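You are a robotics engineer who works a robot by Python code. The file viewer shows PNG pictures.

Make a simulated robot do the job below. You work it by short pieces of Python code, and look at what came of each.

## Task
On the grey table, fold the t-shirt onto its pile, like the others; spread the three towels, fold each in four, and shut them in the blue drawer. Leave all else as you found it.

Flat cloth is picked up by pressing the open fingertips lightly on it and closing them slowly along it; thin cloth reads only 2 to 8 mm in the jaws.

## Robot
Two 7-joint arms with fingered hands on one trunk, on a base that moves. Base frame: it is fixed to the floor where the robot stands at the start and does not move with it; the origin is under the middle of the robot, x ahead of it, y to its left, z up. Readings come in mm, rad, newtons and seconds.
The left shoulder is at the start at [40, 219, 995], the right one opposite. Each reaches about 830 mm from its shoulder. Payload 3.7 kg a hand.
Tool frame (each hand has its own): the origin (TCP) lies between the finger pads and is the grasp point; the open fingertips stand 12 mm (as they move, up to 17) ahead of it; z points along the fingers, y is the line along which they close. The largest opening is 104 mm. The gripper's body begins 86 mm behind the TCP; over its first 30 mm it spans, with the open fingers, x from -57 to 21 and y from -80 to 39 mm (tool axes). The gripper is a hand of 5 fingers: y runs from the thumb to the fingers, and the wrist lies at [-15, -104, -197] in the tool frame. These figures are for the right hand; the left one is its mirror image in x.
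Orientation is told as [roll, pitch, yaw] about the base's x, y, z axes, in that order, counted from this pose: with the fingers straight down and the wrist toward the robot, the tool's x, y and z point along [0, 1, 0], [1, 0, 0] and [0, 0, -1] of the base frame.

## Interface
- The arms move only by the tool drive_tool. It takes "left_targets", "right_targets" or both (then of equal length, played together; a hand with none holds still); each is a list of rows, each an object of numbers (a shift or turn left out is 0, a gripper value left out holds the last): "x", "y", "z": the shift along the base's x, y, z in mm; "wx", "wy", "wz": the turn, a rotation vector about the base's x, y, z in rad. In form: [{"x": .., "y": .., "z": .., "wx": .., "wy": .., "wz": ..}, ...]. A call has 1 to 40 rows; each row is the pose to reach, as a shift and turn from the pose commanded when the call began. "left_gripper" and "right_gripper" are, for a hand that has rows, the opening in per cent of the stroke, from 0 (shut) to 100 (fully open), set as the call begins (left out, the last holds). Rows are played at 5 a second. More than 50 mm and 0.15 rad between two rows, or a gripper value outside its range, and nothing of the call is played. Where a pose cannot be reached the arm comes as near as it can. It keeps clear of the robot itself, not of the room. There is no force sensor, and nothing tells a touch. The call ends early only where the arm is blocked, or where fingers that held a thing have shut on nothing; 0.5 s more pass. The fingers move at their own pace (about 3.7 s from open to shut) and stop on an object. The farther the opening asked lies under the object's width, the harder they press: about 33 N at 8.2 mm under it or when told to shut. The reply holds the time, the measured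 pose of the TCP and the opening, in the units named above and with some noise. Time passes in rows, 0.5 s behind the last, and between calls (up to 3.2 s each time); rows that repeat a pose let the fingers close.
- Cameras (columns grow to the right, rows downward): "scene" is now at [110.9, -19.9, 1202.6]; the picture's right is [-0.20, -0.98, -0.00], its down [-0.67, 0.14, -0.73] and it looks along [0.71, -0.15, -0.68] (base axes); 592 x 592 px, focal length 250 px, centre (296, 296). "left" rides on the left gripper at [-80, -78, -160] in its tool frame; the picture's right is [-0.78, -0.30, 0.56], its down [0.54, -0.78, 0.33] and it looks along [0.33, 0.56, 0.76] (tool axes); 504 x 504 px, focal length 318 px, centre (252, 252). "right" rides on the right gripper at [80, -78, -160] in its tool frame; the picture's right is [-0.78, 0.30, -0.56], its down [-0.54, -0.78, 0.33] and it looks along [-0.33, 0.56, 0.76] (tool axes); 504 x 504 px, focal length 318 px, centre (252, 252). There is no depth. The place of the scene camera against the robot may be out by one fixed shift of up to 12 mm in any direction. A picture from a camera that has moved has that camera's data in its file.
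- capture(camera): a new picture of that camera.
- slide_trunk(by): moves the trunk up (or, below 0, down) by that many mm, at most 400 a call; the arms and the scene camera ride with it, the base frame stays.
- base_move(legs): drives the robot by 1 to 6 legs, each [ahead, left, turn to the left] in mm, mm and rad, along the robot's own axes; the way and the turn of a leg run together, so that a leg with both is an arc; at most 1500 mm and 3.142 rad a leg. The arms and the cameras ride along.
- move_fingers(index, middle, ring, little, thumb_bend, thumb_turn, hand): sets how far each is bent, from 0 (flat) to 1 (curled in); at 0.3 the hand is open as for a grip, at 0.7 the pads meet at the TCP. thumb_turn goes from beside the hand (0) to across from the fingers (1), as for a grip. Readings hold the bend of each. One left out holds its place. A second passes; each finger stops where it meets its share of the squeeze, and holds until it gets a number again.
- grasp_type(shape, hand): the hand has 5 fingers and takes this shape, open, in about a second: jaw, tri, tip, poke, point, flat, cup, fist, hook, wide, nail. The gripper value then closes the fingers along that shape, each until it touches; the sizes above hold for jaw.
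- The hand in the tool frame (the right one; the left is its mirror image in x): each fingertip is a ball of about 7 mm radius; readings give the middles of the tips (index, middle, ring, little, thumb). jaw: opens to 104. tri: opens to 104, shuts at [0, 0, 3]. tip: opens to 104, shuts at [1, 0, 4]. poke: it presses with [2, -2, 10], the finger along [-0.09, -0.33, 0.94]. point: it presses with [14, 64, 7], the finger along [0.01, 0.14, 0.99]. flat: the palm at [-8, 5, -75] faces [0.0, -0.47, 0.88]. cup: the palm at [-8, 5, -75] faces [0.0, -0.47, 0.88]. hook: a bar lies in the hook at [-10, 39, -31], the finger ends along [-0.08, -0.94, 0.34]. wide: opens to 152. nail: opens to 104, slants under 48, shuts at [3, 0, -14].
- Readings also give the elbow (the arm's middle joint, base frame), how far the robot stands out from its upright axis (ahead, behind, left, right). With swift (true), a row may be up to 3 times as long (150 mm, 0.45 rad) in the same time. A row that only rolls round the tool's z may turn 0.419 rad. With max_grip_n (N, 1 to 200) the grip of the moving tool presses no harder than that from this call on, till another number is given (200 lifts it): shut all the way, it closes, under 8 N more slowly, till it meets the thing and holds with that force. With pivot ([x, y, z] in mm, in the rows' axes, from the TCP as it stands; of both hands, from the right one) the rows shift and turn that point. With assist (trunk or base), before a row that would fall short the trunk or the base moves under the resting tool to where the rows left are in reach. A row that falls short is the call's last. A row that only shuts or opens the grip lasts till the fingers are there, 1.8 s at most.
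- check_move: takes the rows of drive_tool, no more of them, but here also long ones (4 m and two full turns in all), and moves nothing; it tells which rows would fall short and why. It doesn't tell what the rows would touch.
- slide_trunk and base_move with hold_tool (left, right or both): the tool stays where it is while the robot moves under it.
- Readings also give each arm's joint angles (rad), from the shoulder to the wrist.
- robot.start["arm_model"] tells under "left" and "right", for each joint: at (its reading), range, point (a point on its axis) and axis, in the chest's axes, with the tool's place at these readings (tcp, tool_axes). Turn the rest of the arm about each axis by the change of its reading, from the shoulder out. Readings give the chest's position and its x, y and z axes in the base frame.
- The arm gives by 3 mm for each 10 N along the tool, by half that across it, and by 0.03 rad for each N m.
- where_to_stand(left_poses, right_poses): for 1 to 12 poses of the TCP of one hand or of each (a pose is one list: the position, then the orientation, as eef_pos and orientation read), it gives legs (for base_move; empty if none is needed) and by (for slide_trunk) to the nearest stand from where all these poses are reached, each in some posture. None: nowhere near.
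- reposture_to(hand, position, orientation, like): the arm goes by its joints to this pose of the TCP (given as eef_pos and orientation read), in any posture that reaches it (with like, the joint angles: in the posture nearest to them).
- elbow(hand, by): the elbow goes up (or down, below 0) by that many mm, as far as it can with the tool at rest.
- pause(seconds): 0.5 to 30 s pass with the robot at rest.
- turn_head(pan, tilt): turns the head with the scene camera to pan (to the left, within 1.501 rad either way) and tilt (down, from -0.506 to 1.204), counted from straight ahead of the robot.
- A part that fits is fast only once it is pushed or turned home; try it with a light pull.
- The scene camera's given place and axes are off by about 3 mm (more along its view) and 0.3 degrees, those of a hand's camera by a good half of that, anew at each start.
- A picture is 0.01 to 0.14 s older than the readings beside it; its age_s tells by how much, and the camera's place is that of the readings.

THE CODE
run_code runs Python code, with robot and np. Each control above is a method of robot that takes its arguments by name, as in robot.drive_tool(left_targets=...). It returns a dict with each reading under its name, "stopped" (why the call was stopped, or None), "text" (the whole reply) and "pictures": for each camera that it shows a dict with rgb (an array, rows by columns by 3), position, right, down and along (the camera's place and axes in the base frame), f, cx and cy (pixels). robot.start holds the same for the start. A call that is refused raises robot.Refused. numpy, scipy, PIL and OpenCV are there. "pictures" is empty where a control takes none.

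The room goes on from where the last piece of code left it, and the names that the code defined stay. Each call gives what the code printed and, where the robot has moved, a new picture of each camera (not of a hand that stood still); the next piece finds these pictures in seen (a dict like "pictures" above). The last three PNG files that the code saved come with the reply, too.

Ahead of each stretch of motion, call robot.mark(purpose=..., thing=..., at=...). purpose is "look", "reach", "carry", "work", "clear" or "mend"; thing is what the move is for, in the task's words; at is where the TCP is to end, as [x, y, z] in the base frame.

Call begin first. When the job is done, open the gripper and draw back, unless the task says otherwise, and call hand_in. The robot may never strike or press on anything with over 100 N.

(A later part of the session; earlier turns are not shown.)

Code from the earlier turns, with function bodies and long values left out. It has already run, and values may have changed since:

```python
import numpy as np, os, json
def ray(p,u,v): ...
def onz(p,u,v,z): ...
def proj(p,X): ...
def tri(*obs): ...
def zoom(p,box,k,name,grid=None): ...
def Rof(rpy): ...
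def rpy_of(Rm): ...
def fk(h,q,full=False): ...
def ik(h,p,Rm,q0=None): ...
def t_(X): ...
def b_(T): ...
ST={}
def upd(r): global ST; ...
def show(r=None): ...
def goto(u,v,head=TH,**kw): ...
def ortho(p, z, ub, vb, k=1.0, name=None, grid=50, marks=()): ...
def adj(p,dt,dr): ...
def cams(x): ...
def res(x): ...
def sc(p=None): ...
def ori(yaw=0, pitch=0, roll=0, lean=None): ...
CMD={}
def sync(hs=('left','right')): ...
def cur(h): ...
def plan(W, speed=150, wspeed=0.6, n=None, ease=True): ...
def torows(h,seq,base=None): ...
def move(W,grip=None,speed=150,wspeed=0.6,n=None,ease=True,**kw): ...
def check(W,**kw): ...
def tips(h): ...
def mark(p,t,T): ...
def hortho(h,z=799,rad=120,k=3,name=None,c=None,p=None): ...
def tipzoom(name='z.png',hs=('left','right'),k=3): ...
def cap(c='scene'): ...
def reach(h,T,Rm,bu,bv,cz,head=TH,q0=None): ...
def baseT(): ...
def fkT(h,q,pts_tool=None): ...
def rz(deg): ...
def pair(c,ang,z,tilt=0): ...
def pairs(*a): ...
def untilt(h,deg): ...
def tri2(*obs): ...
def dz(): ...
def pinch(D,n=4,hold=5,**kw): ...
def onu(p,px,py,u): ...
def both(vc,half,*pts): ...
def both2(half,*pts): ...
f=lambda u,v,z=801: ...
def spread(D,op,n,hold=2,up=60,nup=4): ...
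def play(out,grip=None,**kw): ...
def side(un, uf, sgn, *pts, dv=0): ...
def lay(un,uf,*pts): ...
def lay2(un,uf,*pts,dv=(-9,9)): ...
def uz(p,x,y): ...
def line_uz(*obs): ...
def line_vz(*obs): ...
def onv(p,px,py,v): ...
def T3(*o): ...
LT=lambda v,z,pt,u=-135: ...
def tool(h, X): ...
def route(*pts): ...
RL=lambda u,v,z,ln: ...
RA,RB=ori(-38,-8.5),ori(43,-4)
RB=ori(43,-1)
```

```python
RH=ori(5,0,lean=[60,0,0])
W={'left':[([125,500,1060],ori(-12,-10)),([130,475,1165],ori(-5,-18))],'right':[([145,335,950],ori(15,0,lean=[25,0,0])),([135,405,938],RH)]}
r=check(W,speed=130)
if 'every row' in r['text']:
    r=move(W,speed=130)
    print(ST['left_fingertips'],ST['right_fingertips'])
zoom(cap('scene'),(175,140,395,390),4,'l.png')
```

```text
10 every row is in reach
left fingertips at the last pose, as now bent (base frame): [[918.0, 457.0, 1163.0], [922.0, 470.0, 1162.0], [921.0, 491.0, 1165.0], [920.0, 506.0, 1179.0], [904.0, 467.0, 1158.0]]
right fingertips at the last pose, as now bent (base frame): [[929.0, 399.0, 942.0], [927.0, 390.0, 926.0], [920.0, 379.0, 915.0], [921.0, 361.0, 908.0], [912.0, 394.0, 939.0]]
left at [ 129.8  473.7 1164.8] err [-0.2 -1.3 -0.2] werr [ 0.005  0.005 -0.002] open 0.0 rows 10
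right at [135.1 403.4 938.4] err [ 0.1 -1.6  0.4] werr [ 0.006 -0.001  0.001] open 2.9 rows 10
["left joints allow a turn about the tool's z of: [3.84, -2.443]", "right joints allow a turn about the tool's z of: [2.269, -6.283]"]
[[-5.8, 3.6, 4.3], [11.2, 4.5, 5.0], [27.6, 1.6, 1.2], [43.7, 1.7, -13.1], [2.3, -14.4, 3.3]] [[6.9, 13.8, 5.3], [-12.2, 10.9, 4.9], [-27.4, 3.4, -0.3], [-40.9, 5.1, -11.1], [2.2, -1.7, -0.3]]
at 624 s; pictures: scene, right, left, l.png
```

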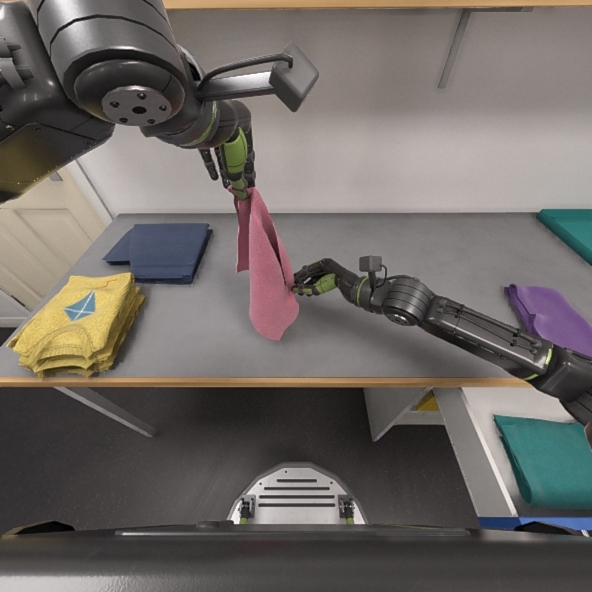

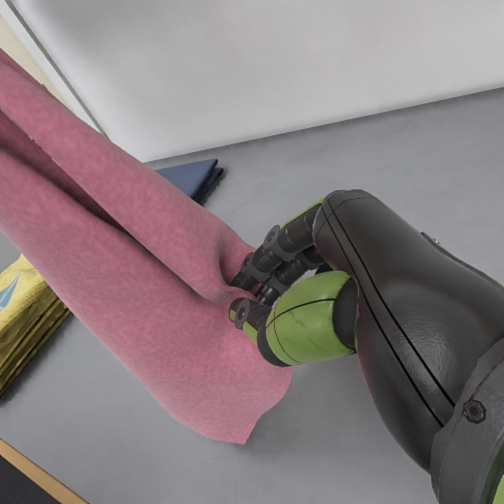

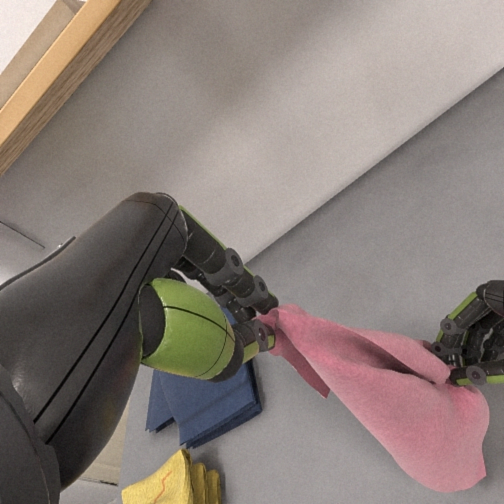

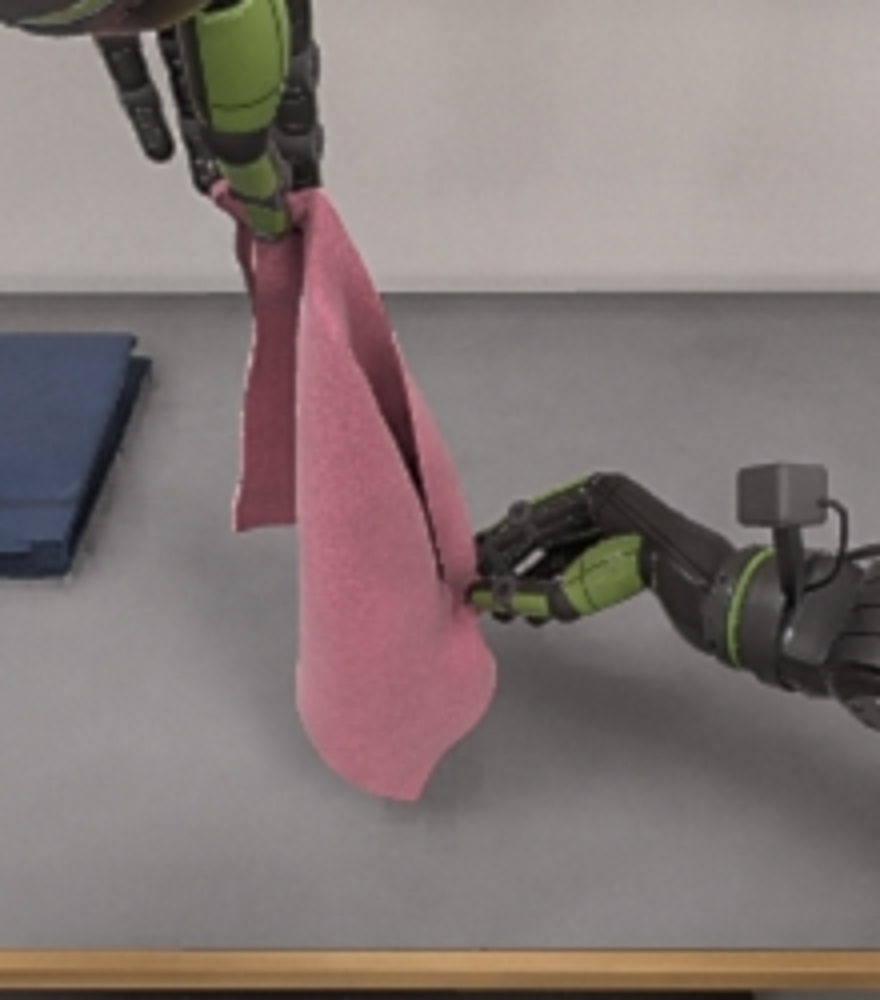

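```python
r=move({'right':[([135,403,938],RH),([135,375,945],RH)]},grip={'right':45},speed=[2,40])
print(ST['left_fingertips'])
```

```text
right at [134.8 373.9 944.9] err [-0.2 -1.1 -0.1] werr [ 0.005 -0.001  0.001] open 47.0 rows 9
["right joints allow a turn about the tool's z of: [2.967, -6.283]"]
[[-5.8, 3.6, 4.3], [11.2, 4.5, 5.0], [27.6, 1.6, 1.2], [43.7, 1.7, -13.1], [2.3, -14.4, 3.3]]
at 629 s; pictures: scene, right
```

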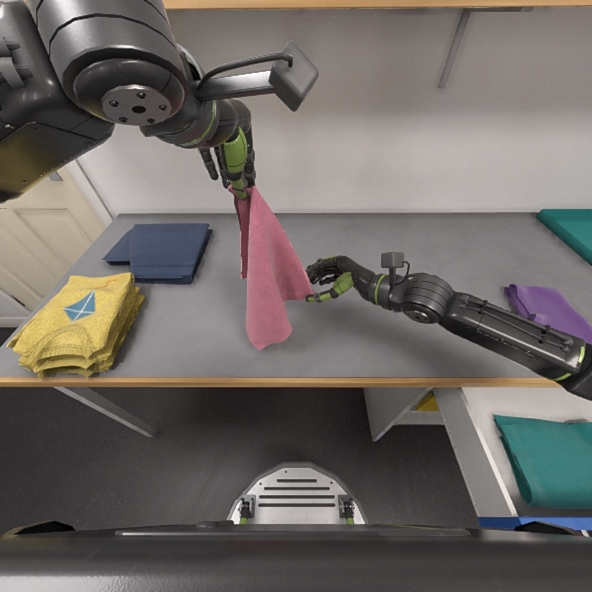

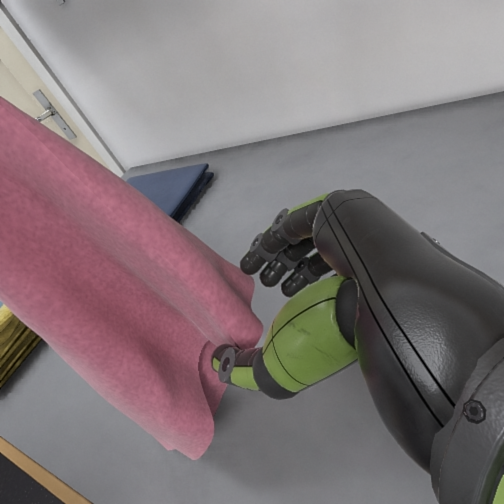

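```python
ps=cap('scene');pl=cap('left');pr=cap('right')
zoom(ps,(200,165,380,385),4.5,'a.png',grid=10);zoom(pl,(240,260,504,504),4,'b.png',grid=20);zoom(pr,(0,100,340,504),2.6,'c.png',grid=20)
```

```text
at 633 s; pictures: a.png, b.png, c.png
```

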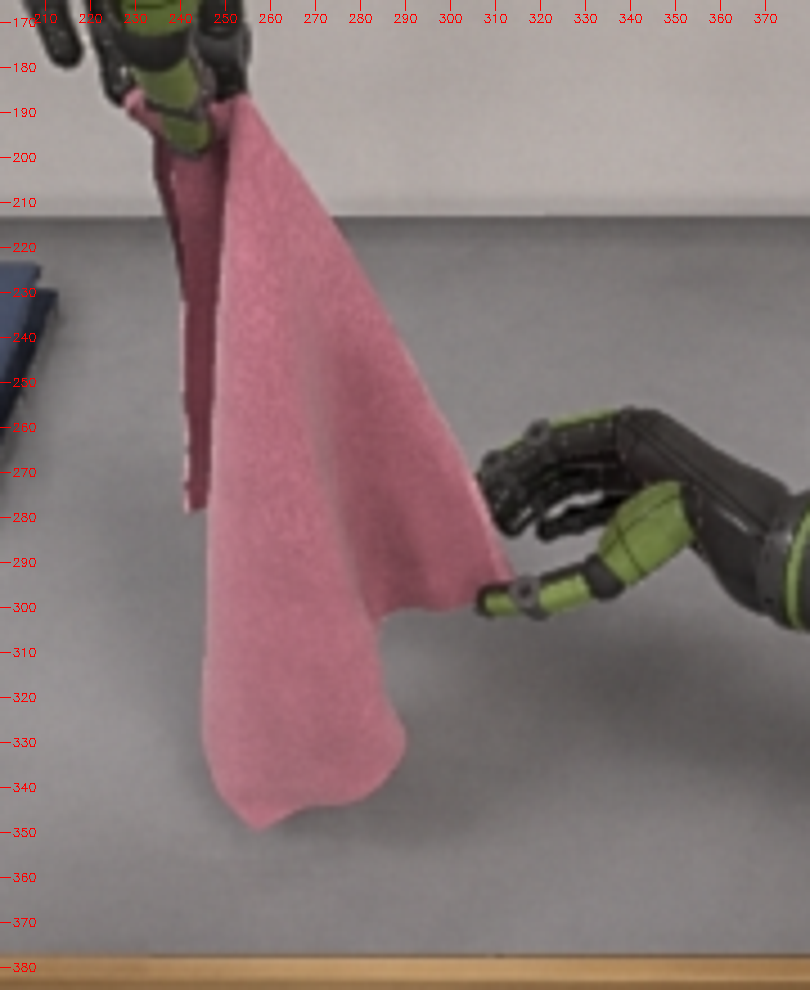

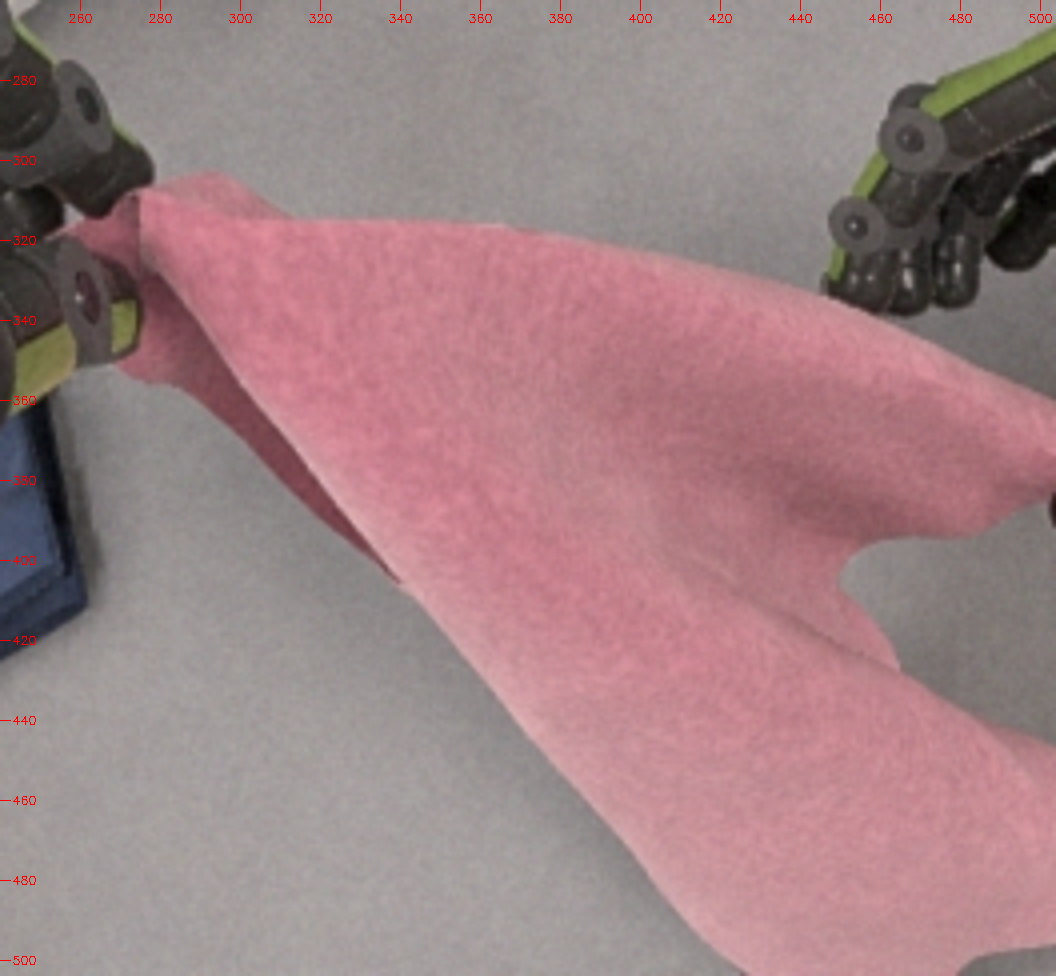

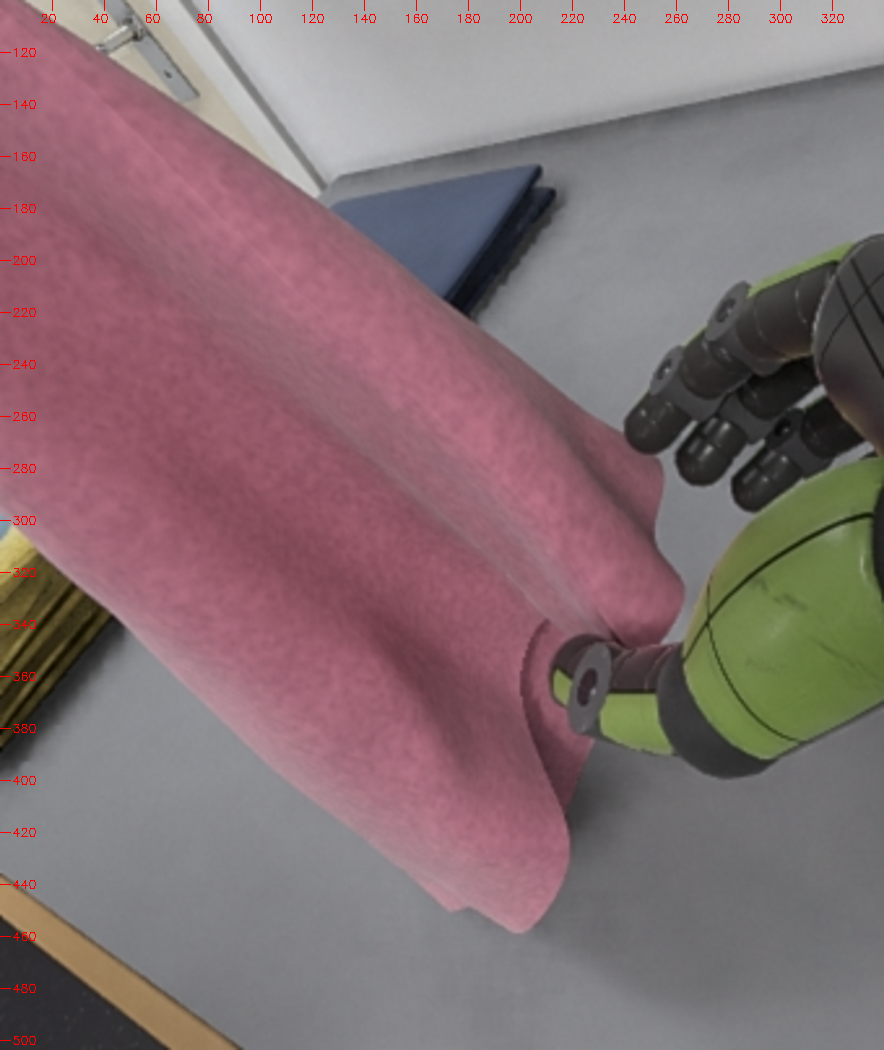

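```python
ps=cap('scene');pl=cap('left');pr=cap('right')
zoom(ps,(270,250,350,320),12,'a.png',grid=10);zoom(pr,(160,220,310,400),6,'c.png',grid=10)
X,e=T3((ps,314.5,295),(pr,256,338));print(X,e,tool('right',X))
def edge_pt(ps_xy,prline):
    o,d=ray(ps,*ps_xy);best=None
    for s in np.arange(400,800,1.):
        q=proj(pr,o+s*d);a,b=np.array(prline[0],float),np.array(prline[1],float);t=(b-a)/np.linalg.norm(b-a);dd=abs(np.cross(t,q-a))
        if best is None or dd<best[0]: best=(dd,t_(o+s*d).round(0),q.round(0))
    return best,tool('right',best[1])
for xy in ((310,286),(305,273),(298,258)): print(edge_pt(xy,((100,190),(250,325))))
print(tips('right').round(0))
```

```text
[123. 365. 932.] [2.8, 2.8] [-14. -13.  -1.]
((np.float64(0.3015004412667963), array([130., 374., 949.]), array([238., 315.])), array([ 4., -4., -2.]))
((np.float64(0.5028775094236266), array([129., 386., 988.]), array([191., 272.])), array([ 44.,  -2., -11.]))
((np.float64(0.5329588316268676), array([ 131.,  400., 1025.]), array([132., 218.])), array([ 83.,   3., -17.]))
[[165. 381. 951.]
 [166. 374. 936.]
 [168. 362. 924.]
 [172. 344. 916.]
 [104. 376. 941.]]
at 633 s; pictures: a.png, c.png
```

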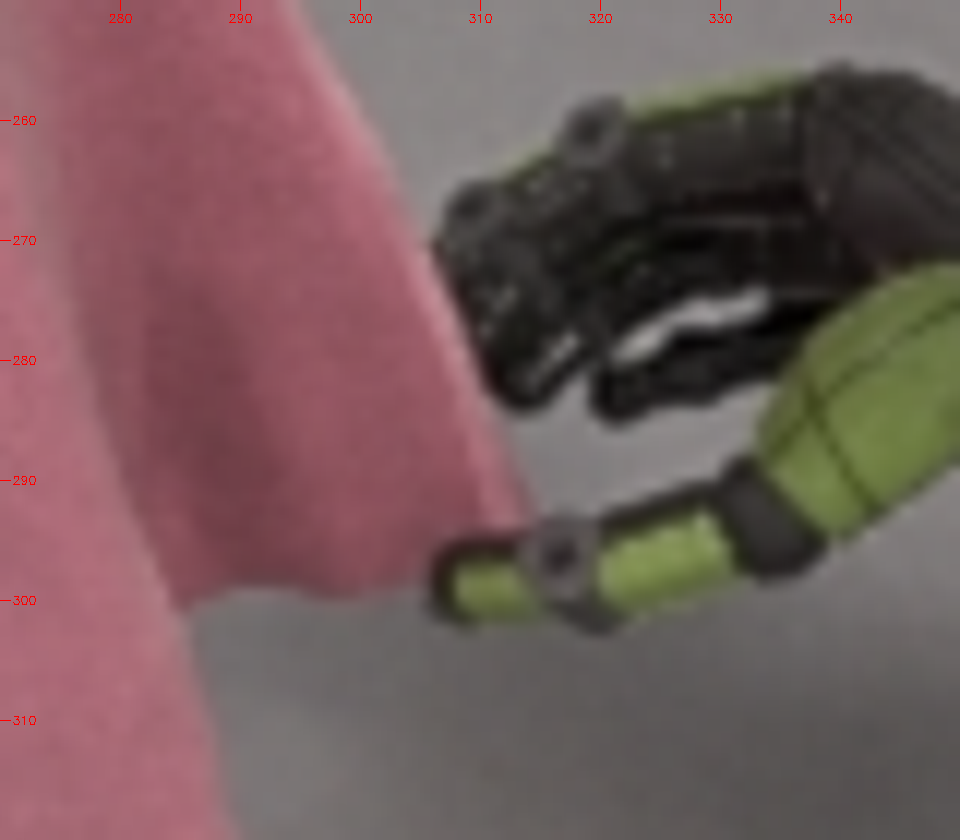

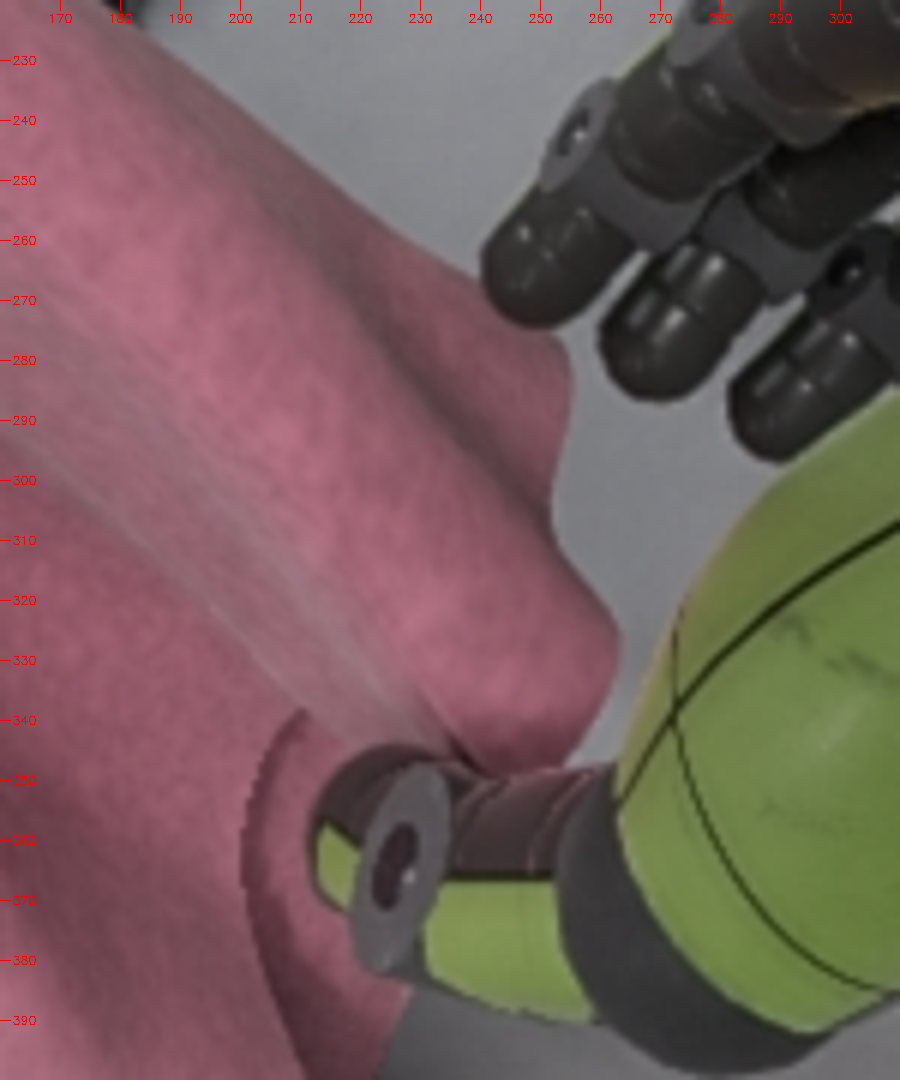

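```python
p,Q=CMD['right'];p2=p+Q@np.array([10,-5,12.])
r=play({'right':[(p+(p2-p)*min(1,(i+1)/3),Q) for i in range(3)]})
r=play({'right':[(p2,Q)]*9},grip={'right':0})
print(ST['right_fingertips'],np.linalg.norm(CMD['left'][0]-CMD['right'][0]))
zoom(cap('right'),(60,170,360,450),3.3,'r.png')
W={'left':[([150,485,1145],ori(-6,-14)),([200,520,1085],ori(-8,-8))],'right':[([150,340,975],ori(6,0,lean=[40,0,0])),([200,285,1085],ori(8,-8))]}
r=check(W,speed=120)
if 'every row' in r['text']: r=move(W,speed=120)
print(ST['left_fingertips'],ST['right_fingertips'])
zoom(cap('scene'),(195,170,395,370),5,'a.png')
```

```text
right at [129.5 388.7 947.3] err [ 0.3 -1.4  0.1] werr [ 0.005 -0.001  0.001] open 47.0 rows 3
["right joints allow a turn about the tool's z of: [2.269, -6.283]"]
right at [129.5 388.6 947.1] err [ 0.3 -1.5 -0.1] werr [ 0.005 -0.001  0.001] open 0.0 rows 9
["right joints allow a turn about the tool's z of: [2.269, -6.283]"]
[[7.0, 7.5, 5.7], [-13.0, 0.5, 3.7], [-26.8, -0.3, 1.0], [-43.7, 2.2, -12.0], [2.9, -6.8, 3.7]] 233.69732402869988
9 every row is in reach
left fingertips at the last pose, as now bent (base frame): [[991.0, 496.0, 1082.0], [997.0, 512.0, 1082.0], [997.0, 530.0, 1085.0], [998.0, 545.0, 1099.0], [976.0, 509.0, 1081.0]]
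right fingertips at the last pose, as now bent (base frame): [[979.0, 275.0, 1080.0], [972.0, 255.0, 1082.0], [973.0, 241.0, 1084.0], [974.0, 225.0, 1097.0], [964.0, 270.0, 1080.0]]
left at [ 199.7  520.1 1084.8] err [-0.3  0.1 -0.2] werr [ 0.002 -0.002 -0.   ] open 0.0 rows 9
right at [ 199.8  283.6 1085.2] err [-0.2 -1.4  0.2] werr [-0.     0.002  0.004] open 0.0 rows 9
["left joints allow a turn about the tool's z of: [2.443, -2.618]", "right joints allow a turn about the tool's z of: [2.618, -2.443]"]
[[-6.1, 2.5, 3.9], [11.2, 4.5, 5.0], [28.0, 0.7, 1.0], [43.7, 1.7, -13.1], [2.3, -14.4, 3.3]] [[7.8, 9.1, 6.4], [-10.9, -0.1, 3.5], [-26.8, -0.3, 1.0], [-43.7, 2.2, -12.0], [4.0, -5.7, 2.9]]
at 642 s; pictures: scene, right, left, r.png, a.png
```

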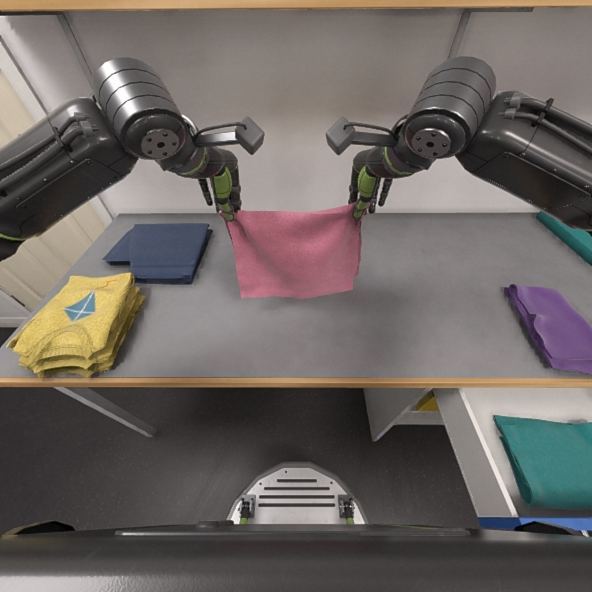

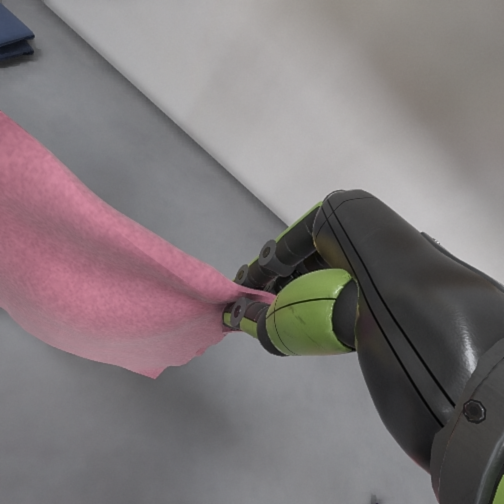

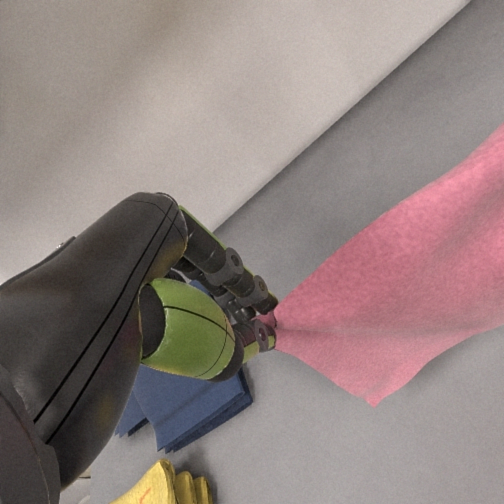

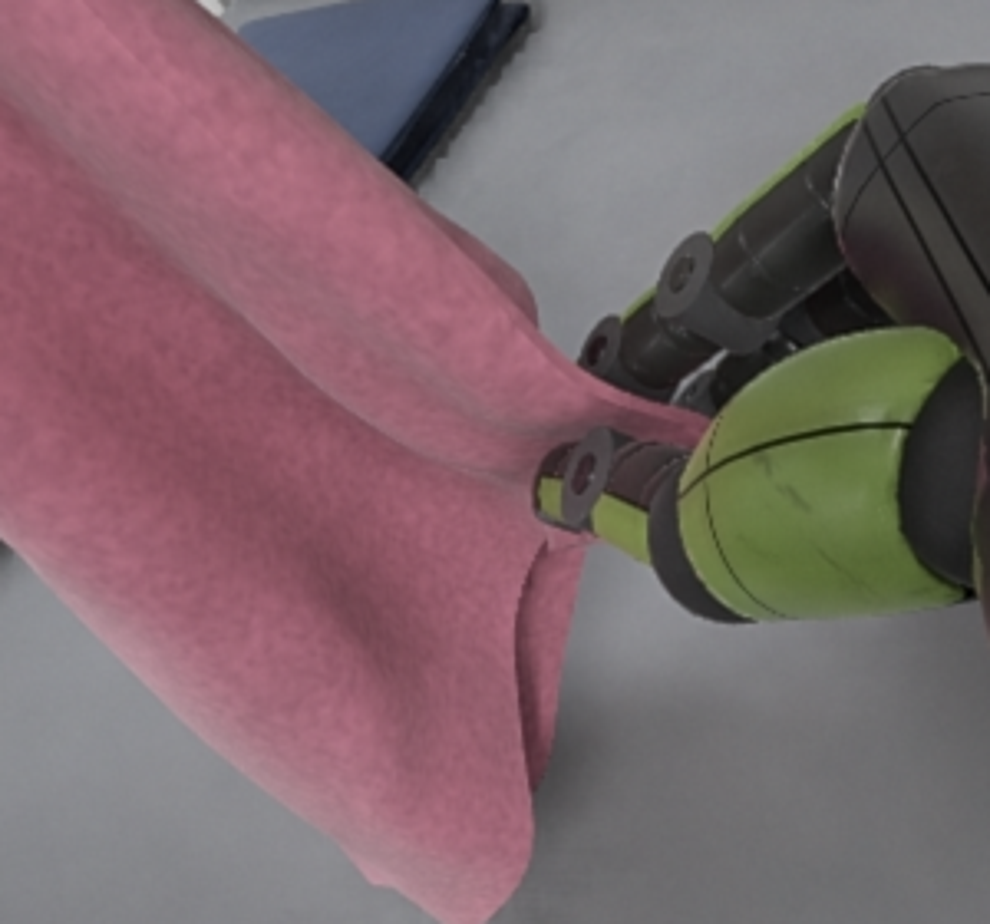

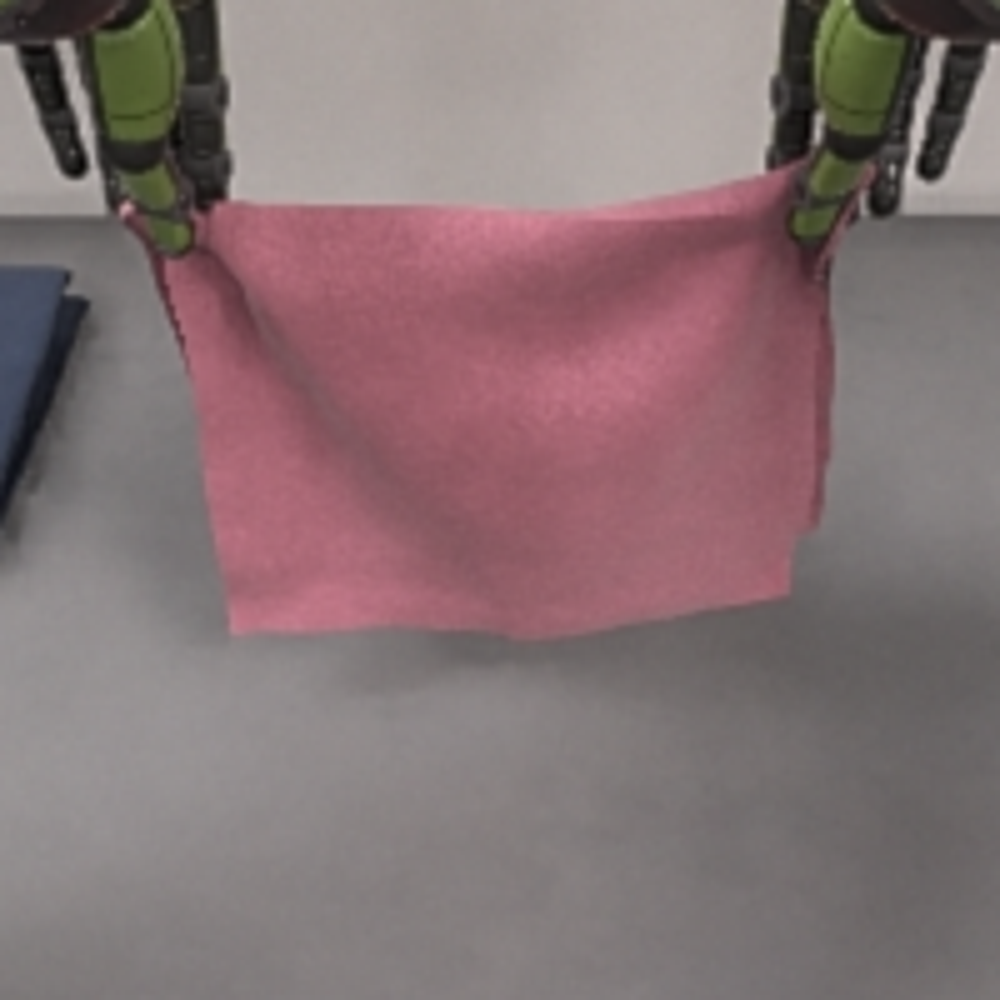

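```python
vc=402
mark('mend','pink towel',[305,402,828])
W=both2(122,(110,vc,1078,-4,9),(50,vc,1050,2,10),(80,vc,1015,8,10),(150,vc,965,15,9),(232,vc,893,18,8),(303,vc,829,18,7))
r=check(W,speed=130)
if 'every row' in r['text']:
    r=move(W,speed=[140,110,110,130,130,90])
ps=cap('scene');ortho(ps,803,(-30,400),(140,660),2,'o.png',20)
```

```text
19 every row is in reach
left fingertips at the last pose, as now bent (base frame): [[1091.0, 493.0, 825.0], [1097.0, 509.0, 823.0], [1098.0, 526.0, 829.0], [1106.0, 540.0, 842.0], [1079.0, 505.0, 831.0]]
right fingertips at the last pose, as now bent (base frame): [[1079.0, 263.0, 821.0], [1073.0, 243.0, 826.0], [1074.0, 228.0, 828.0], [1081.0, 212.0, 840.0], [1066.0, 259.0, 827.0]]
left at [302.6 523.4 828.9] err [-0.4 -0.6 -0.1] werr [ 0.004 -0.003  0.001] open 0.0 rows 22
right at [302.4 279.1 828.4] err [-0.6 -0.9 -0.6] werr [0.004 0.002 0.002] open 0.0 rows 22
["left joints allow a turn about the tool's z of: [0.524, -0.873]", "right joints allow a turn about the tool's z of: [0.873, -0.524]"]
at 648 s; pictures: scene, right, left, o.png
```

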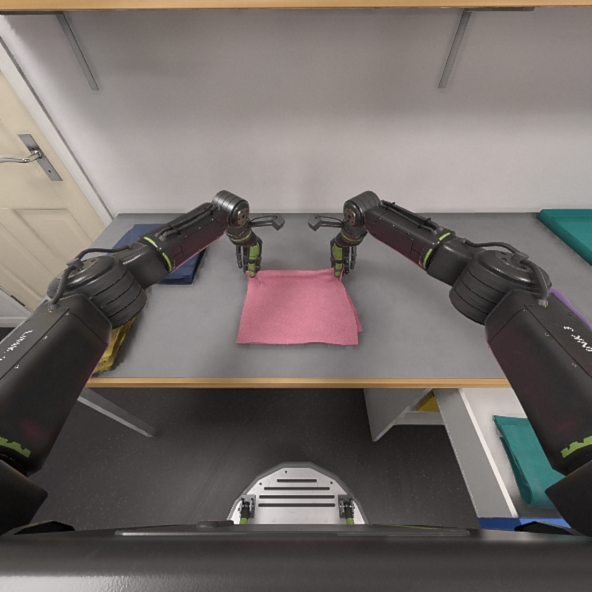

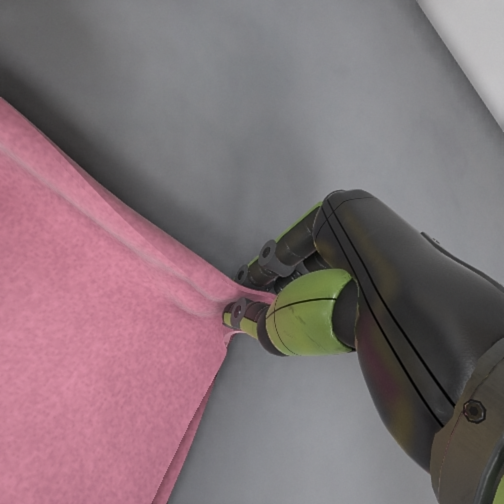

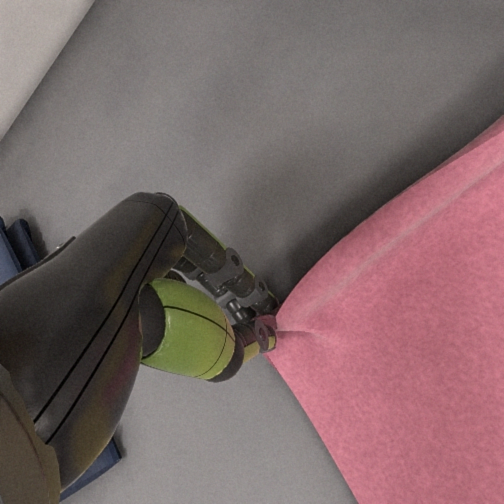

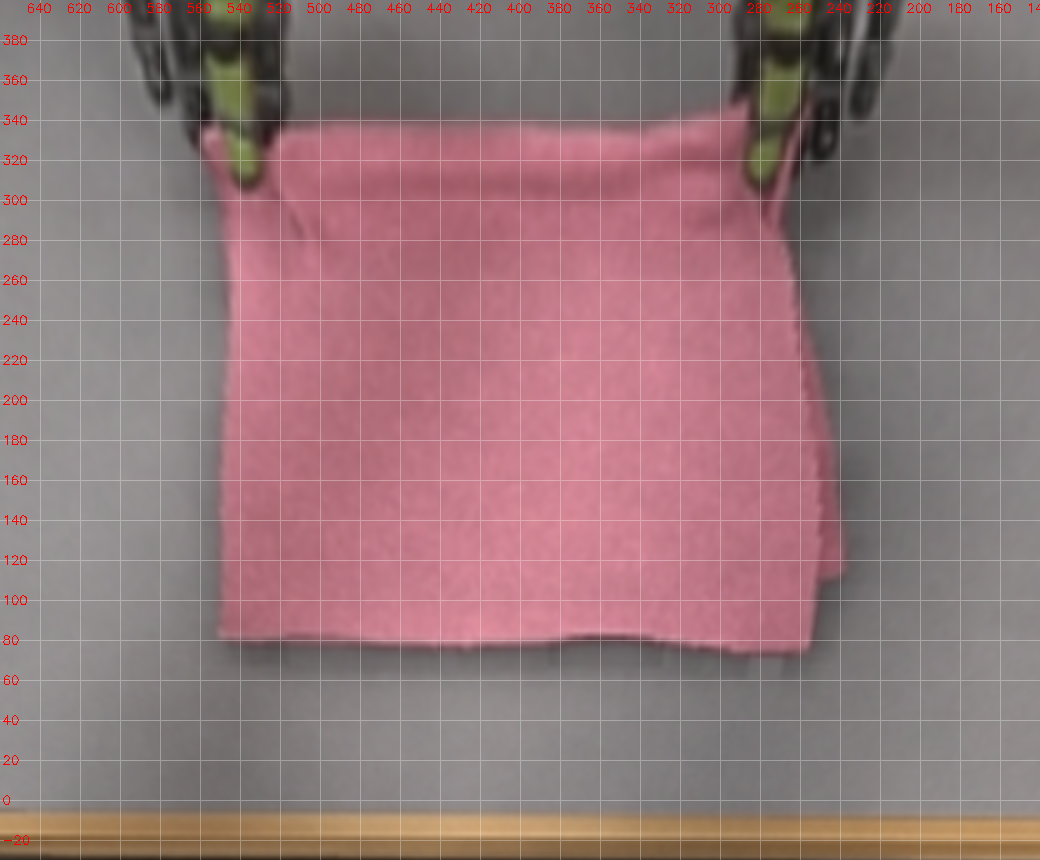

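```python
W=both2(122,(304,vc,829,18,7),(322,vc,836,14,7),(325,vc,875,6,7))
W['left'].append(([130,560,880],ori(-15,-5)));W['right'].append(([130,240,880],ori(15,-5)))
r=move(W,grip={'left':36,'right':36},speed=[1.3,25,90,200])
ps=cap('scene');ortho(ps,803,(-30,400),(140,660),2,'o.png',20)
hortho('left',802,150,3,'l.png',p=cap('left'),c=[170,480]);hortho('right',802,150,3,'r.png',p=cap('right'),c=[170,320])
```

```text
left at [128.7 559.4 881.1] err [-1.3 -0.6  1.1] werr [ 0.001 -0.002  0.004] open 38.1 rows 15
right at [128.2 238.9 880.8] err [-1.8 -1.1  0.8] werr [ 0.004 -0.001 -0.002] open 38.8 rows 15
["left joints allow a turn about the tool's z of: [3.84, -1.92]", "right joints allow a turn about the tool's z of: [1.92, -3.84]"]
at 653 s; pictures: scene, right, left, o.png, l.png, r.png
```

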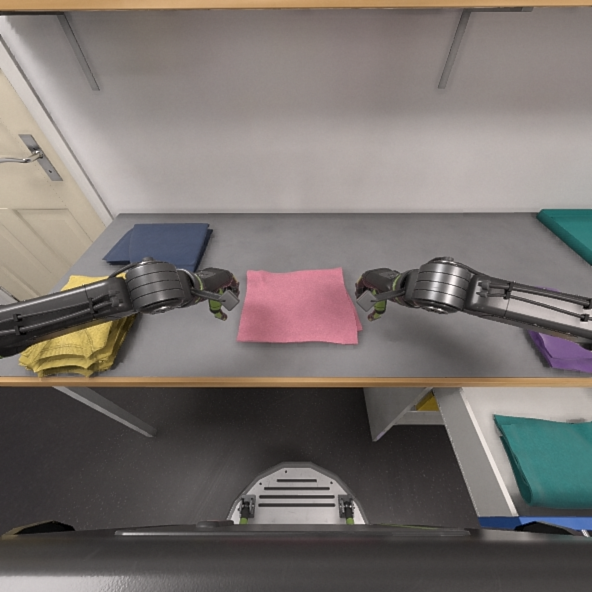

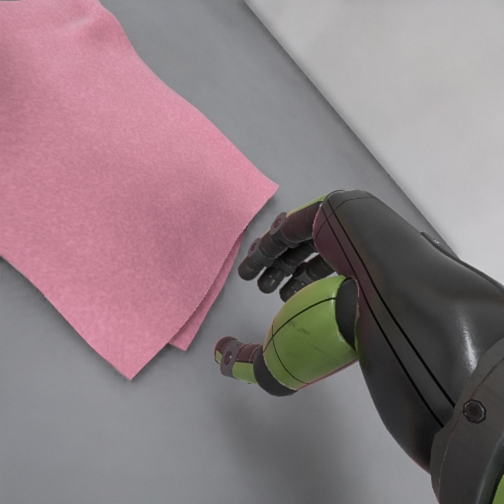

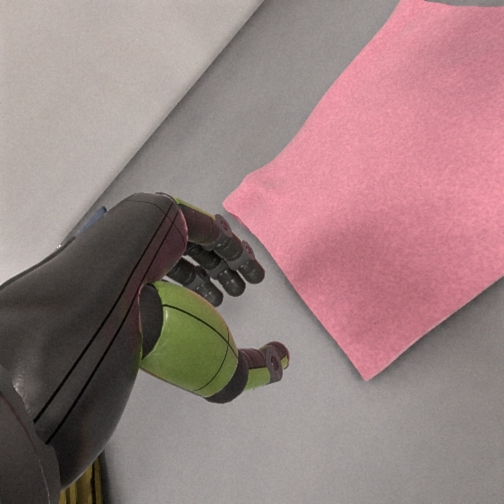

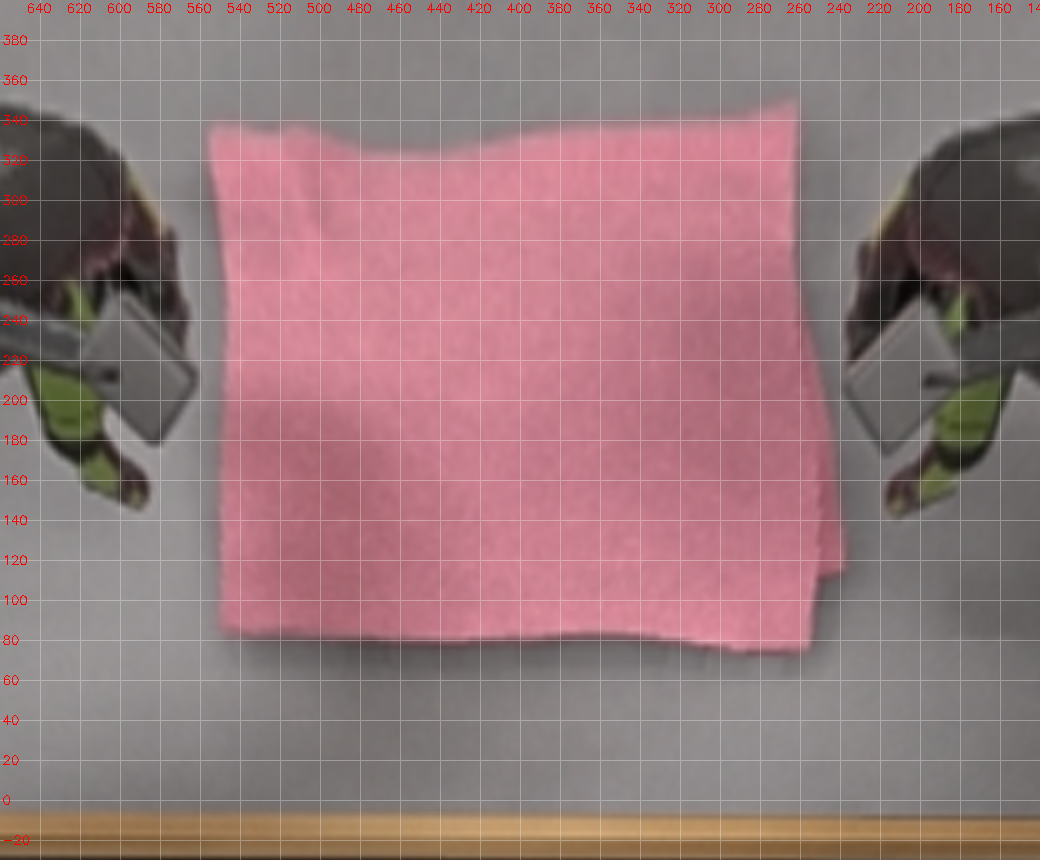

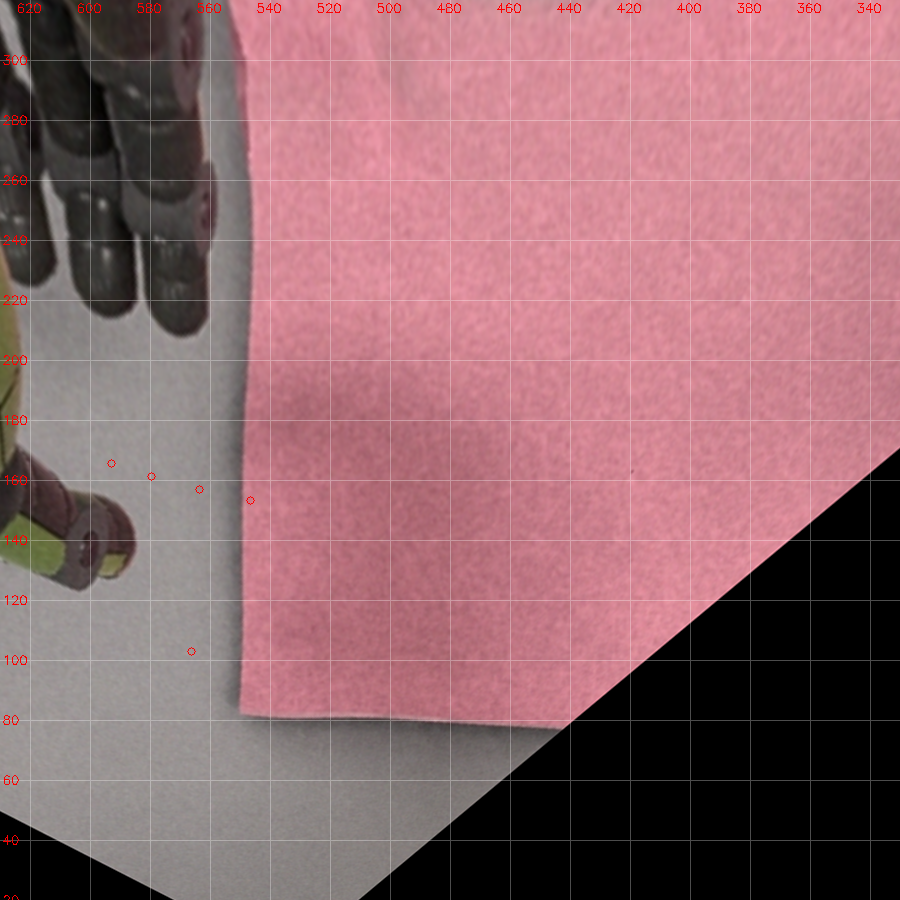

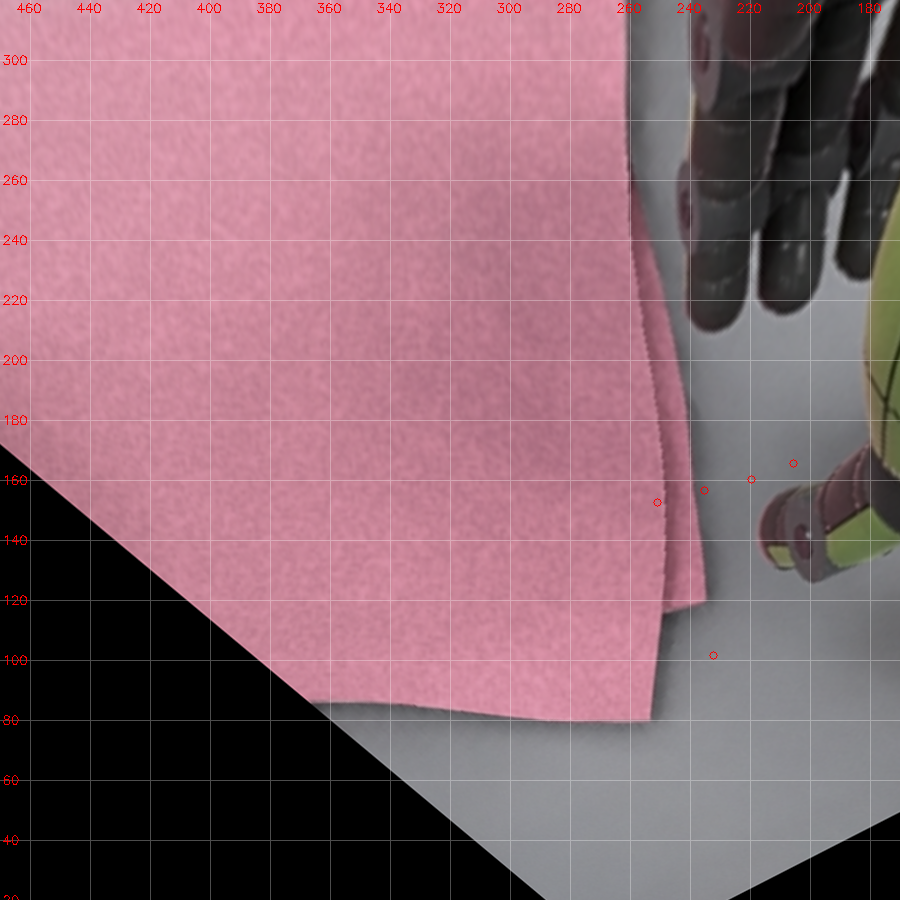

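```python
mark('mend','pink towel',[109,408,812])
RLf,RRt=ori(0,-5),ori(0,-5)
W={'left':[([111,543,838],RLf),([109,541,810.5],RLf)],'right':[([109,270,838],RRt),([107,273,811],RRt)]}
r=check(W,speed=[100,35])
if 'every row' in r['text']:
    r=move(W,grip={'left':30,'right':30},speed=[100,35])
    d=dz();print(d,tips('left').round(1),tips('right').round(1))
    if min(d)>2:
        r=pinch({'left':[17,0,min(0.5,d[0]-3.3)],'right':[17,0,min(0.5,d[1]-3.3)]},n=4,hold=4)
        print(dz(),ST['left_fingertips'],ST['right_fingertips'])
        r=move({'left':[([150,538,850],ori(-3,-8))],'right':[([150,275,855],ori(3,-8))]},speed=60)
zoom(cap('scene'),(215,250,395,380),6,'a.png')
```

```text
7 every row is in reach
left fingertips at the last pose, as now bent (base frame): [[926.0, 523.0, 810.0], [927.0, 540.0, 810.0], [928.0, 557.0, 813.0], [930.0, 572.0, 826.0], [873.0, 533.0, 806.0]]
right fingertips at the last pose, as now bent (base frame): [[904.0, 267.0, 809.0], [902.0, 250.0, 809.0], [901.0, 234.0, 813.0], [901.0, 219.0, 825.0], [850.0, 265.0, 806.0]]
left at [107.4 540.7 813. ] err [-1.6 -0.3  2.5] werr [-0.    -0.002 -0.003] open 30.0 rows 7
right at [105.3 271.9 814.2] err [-1.7 -1.1  3.2] werr [ 0.007 -0.002  0.005] open 30.5 rows 7
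["left joints allow a turn about the tool's z of: [4.189, -1.571]", "right joints allow a turn about the tool's z of: [1.571, -1.047]"]
[np.float64(2.5), np.float64(3.2)] [[130.5 535.3 811. ]
 [131.3 550.9 811.5]
 [130.9 568.7 813.8]
 [131.4 584.2 827.1]
 [ 84.8 540.9 807.9]] [[128.2 277.8 812.5]
 [128.2 260.5 813. ]
 [128.1 244.  815.5]
 [129.7 230.1 828.3]
 [ 81.8 270.5 809.9]]
left at [124.3 540.5 813. ] err [-1.7 -0.5  3.3] werr [-0.002 -0.004 -0.003] open 0.0 rows 8
right at [122.5 273.3 814.4] err [-1.5  0.3  3.5] werr [ 0.009 -0.004  0.007] open 0.0 rows 8
["left joints allow a turn about the tool's z of: [4.014, -1.745]", "right joints allow a turn about the tool's z of: [1.745, -1.047]"]
[np.float64(3.3), np.float64(3.5)] [[-6.7, 7.0, 5.0], [8.9, -5.9, -0.6], [27.7, 0.4, 0.0], [42.5, 0.8, -11.9], [-0.1, -6.4, 3.6]] [[6.1, 3.3, 3.5], [-10.8, 3.9, 4.6], [-26.5, 0.4, 0.0], [-41.0, 0.8, -12.2], [0.0, -10.6, 2.8]]
left at [149.6 537.9 850.1] err [-0.4 -0.1  0.1] werr [-0. -0.  0.] open 0.0 rows 5
right at [149.6 274.2 854.9] err [-0.4 -0.8 -0.1] werr [-0.002 -0.003 -0.002] open 0.0 rows 5
["left joints allow a turn about the tool's z of: [4.014, -1.745]", "right joints allow a turn about the tool's z of: [1.745, -4.014]"]
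at 659 s; pictures: scene, right, left, a.png
```

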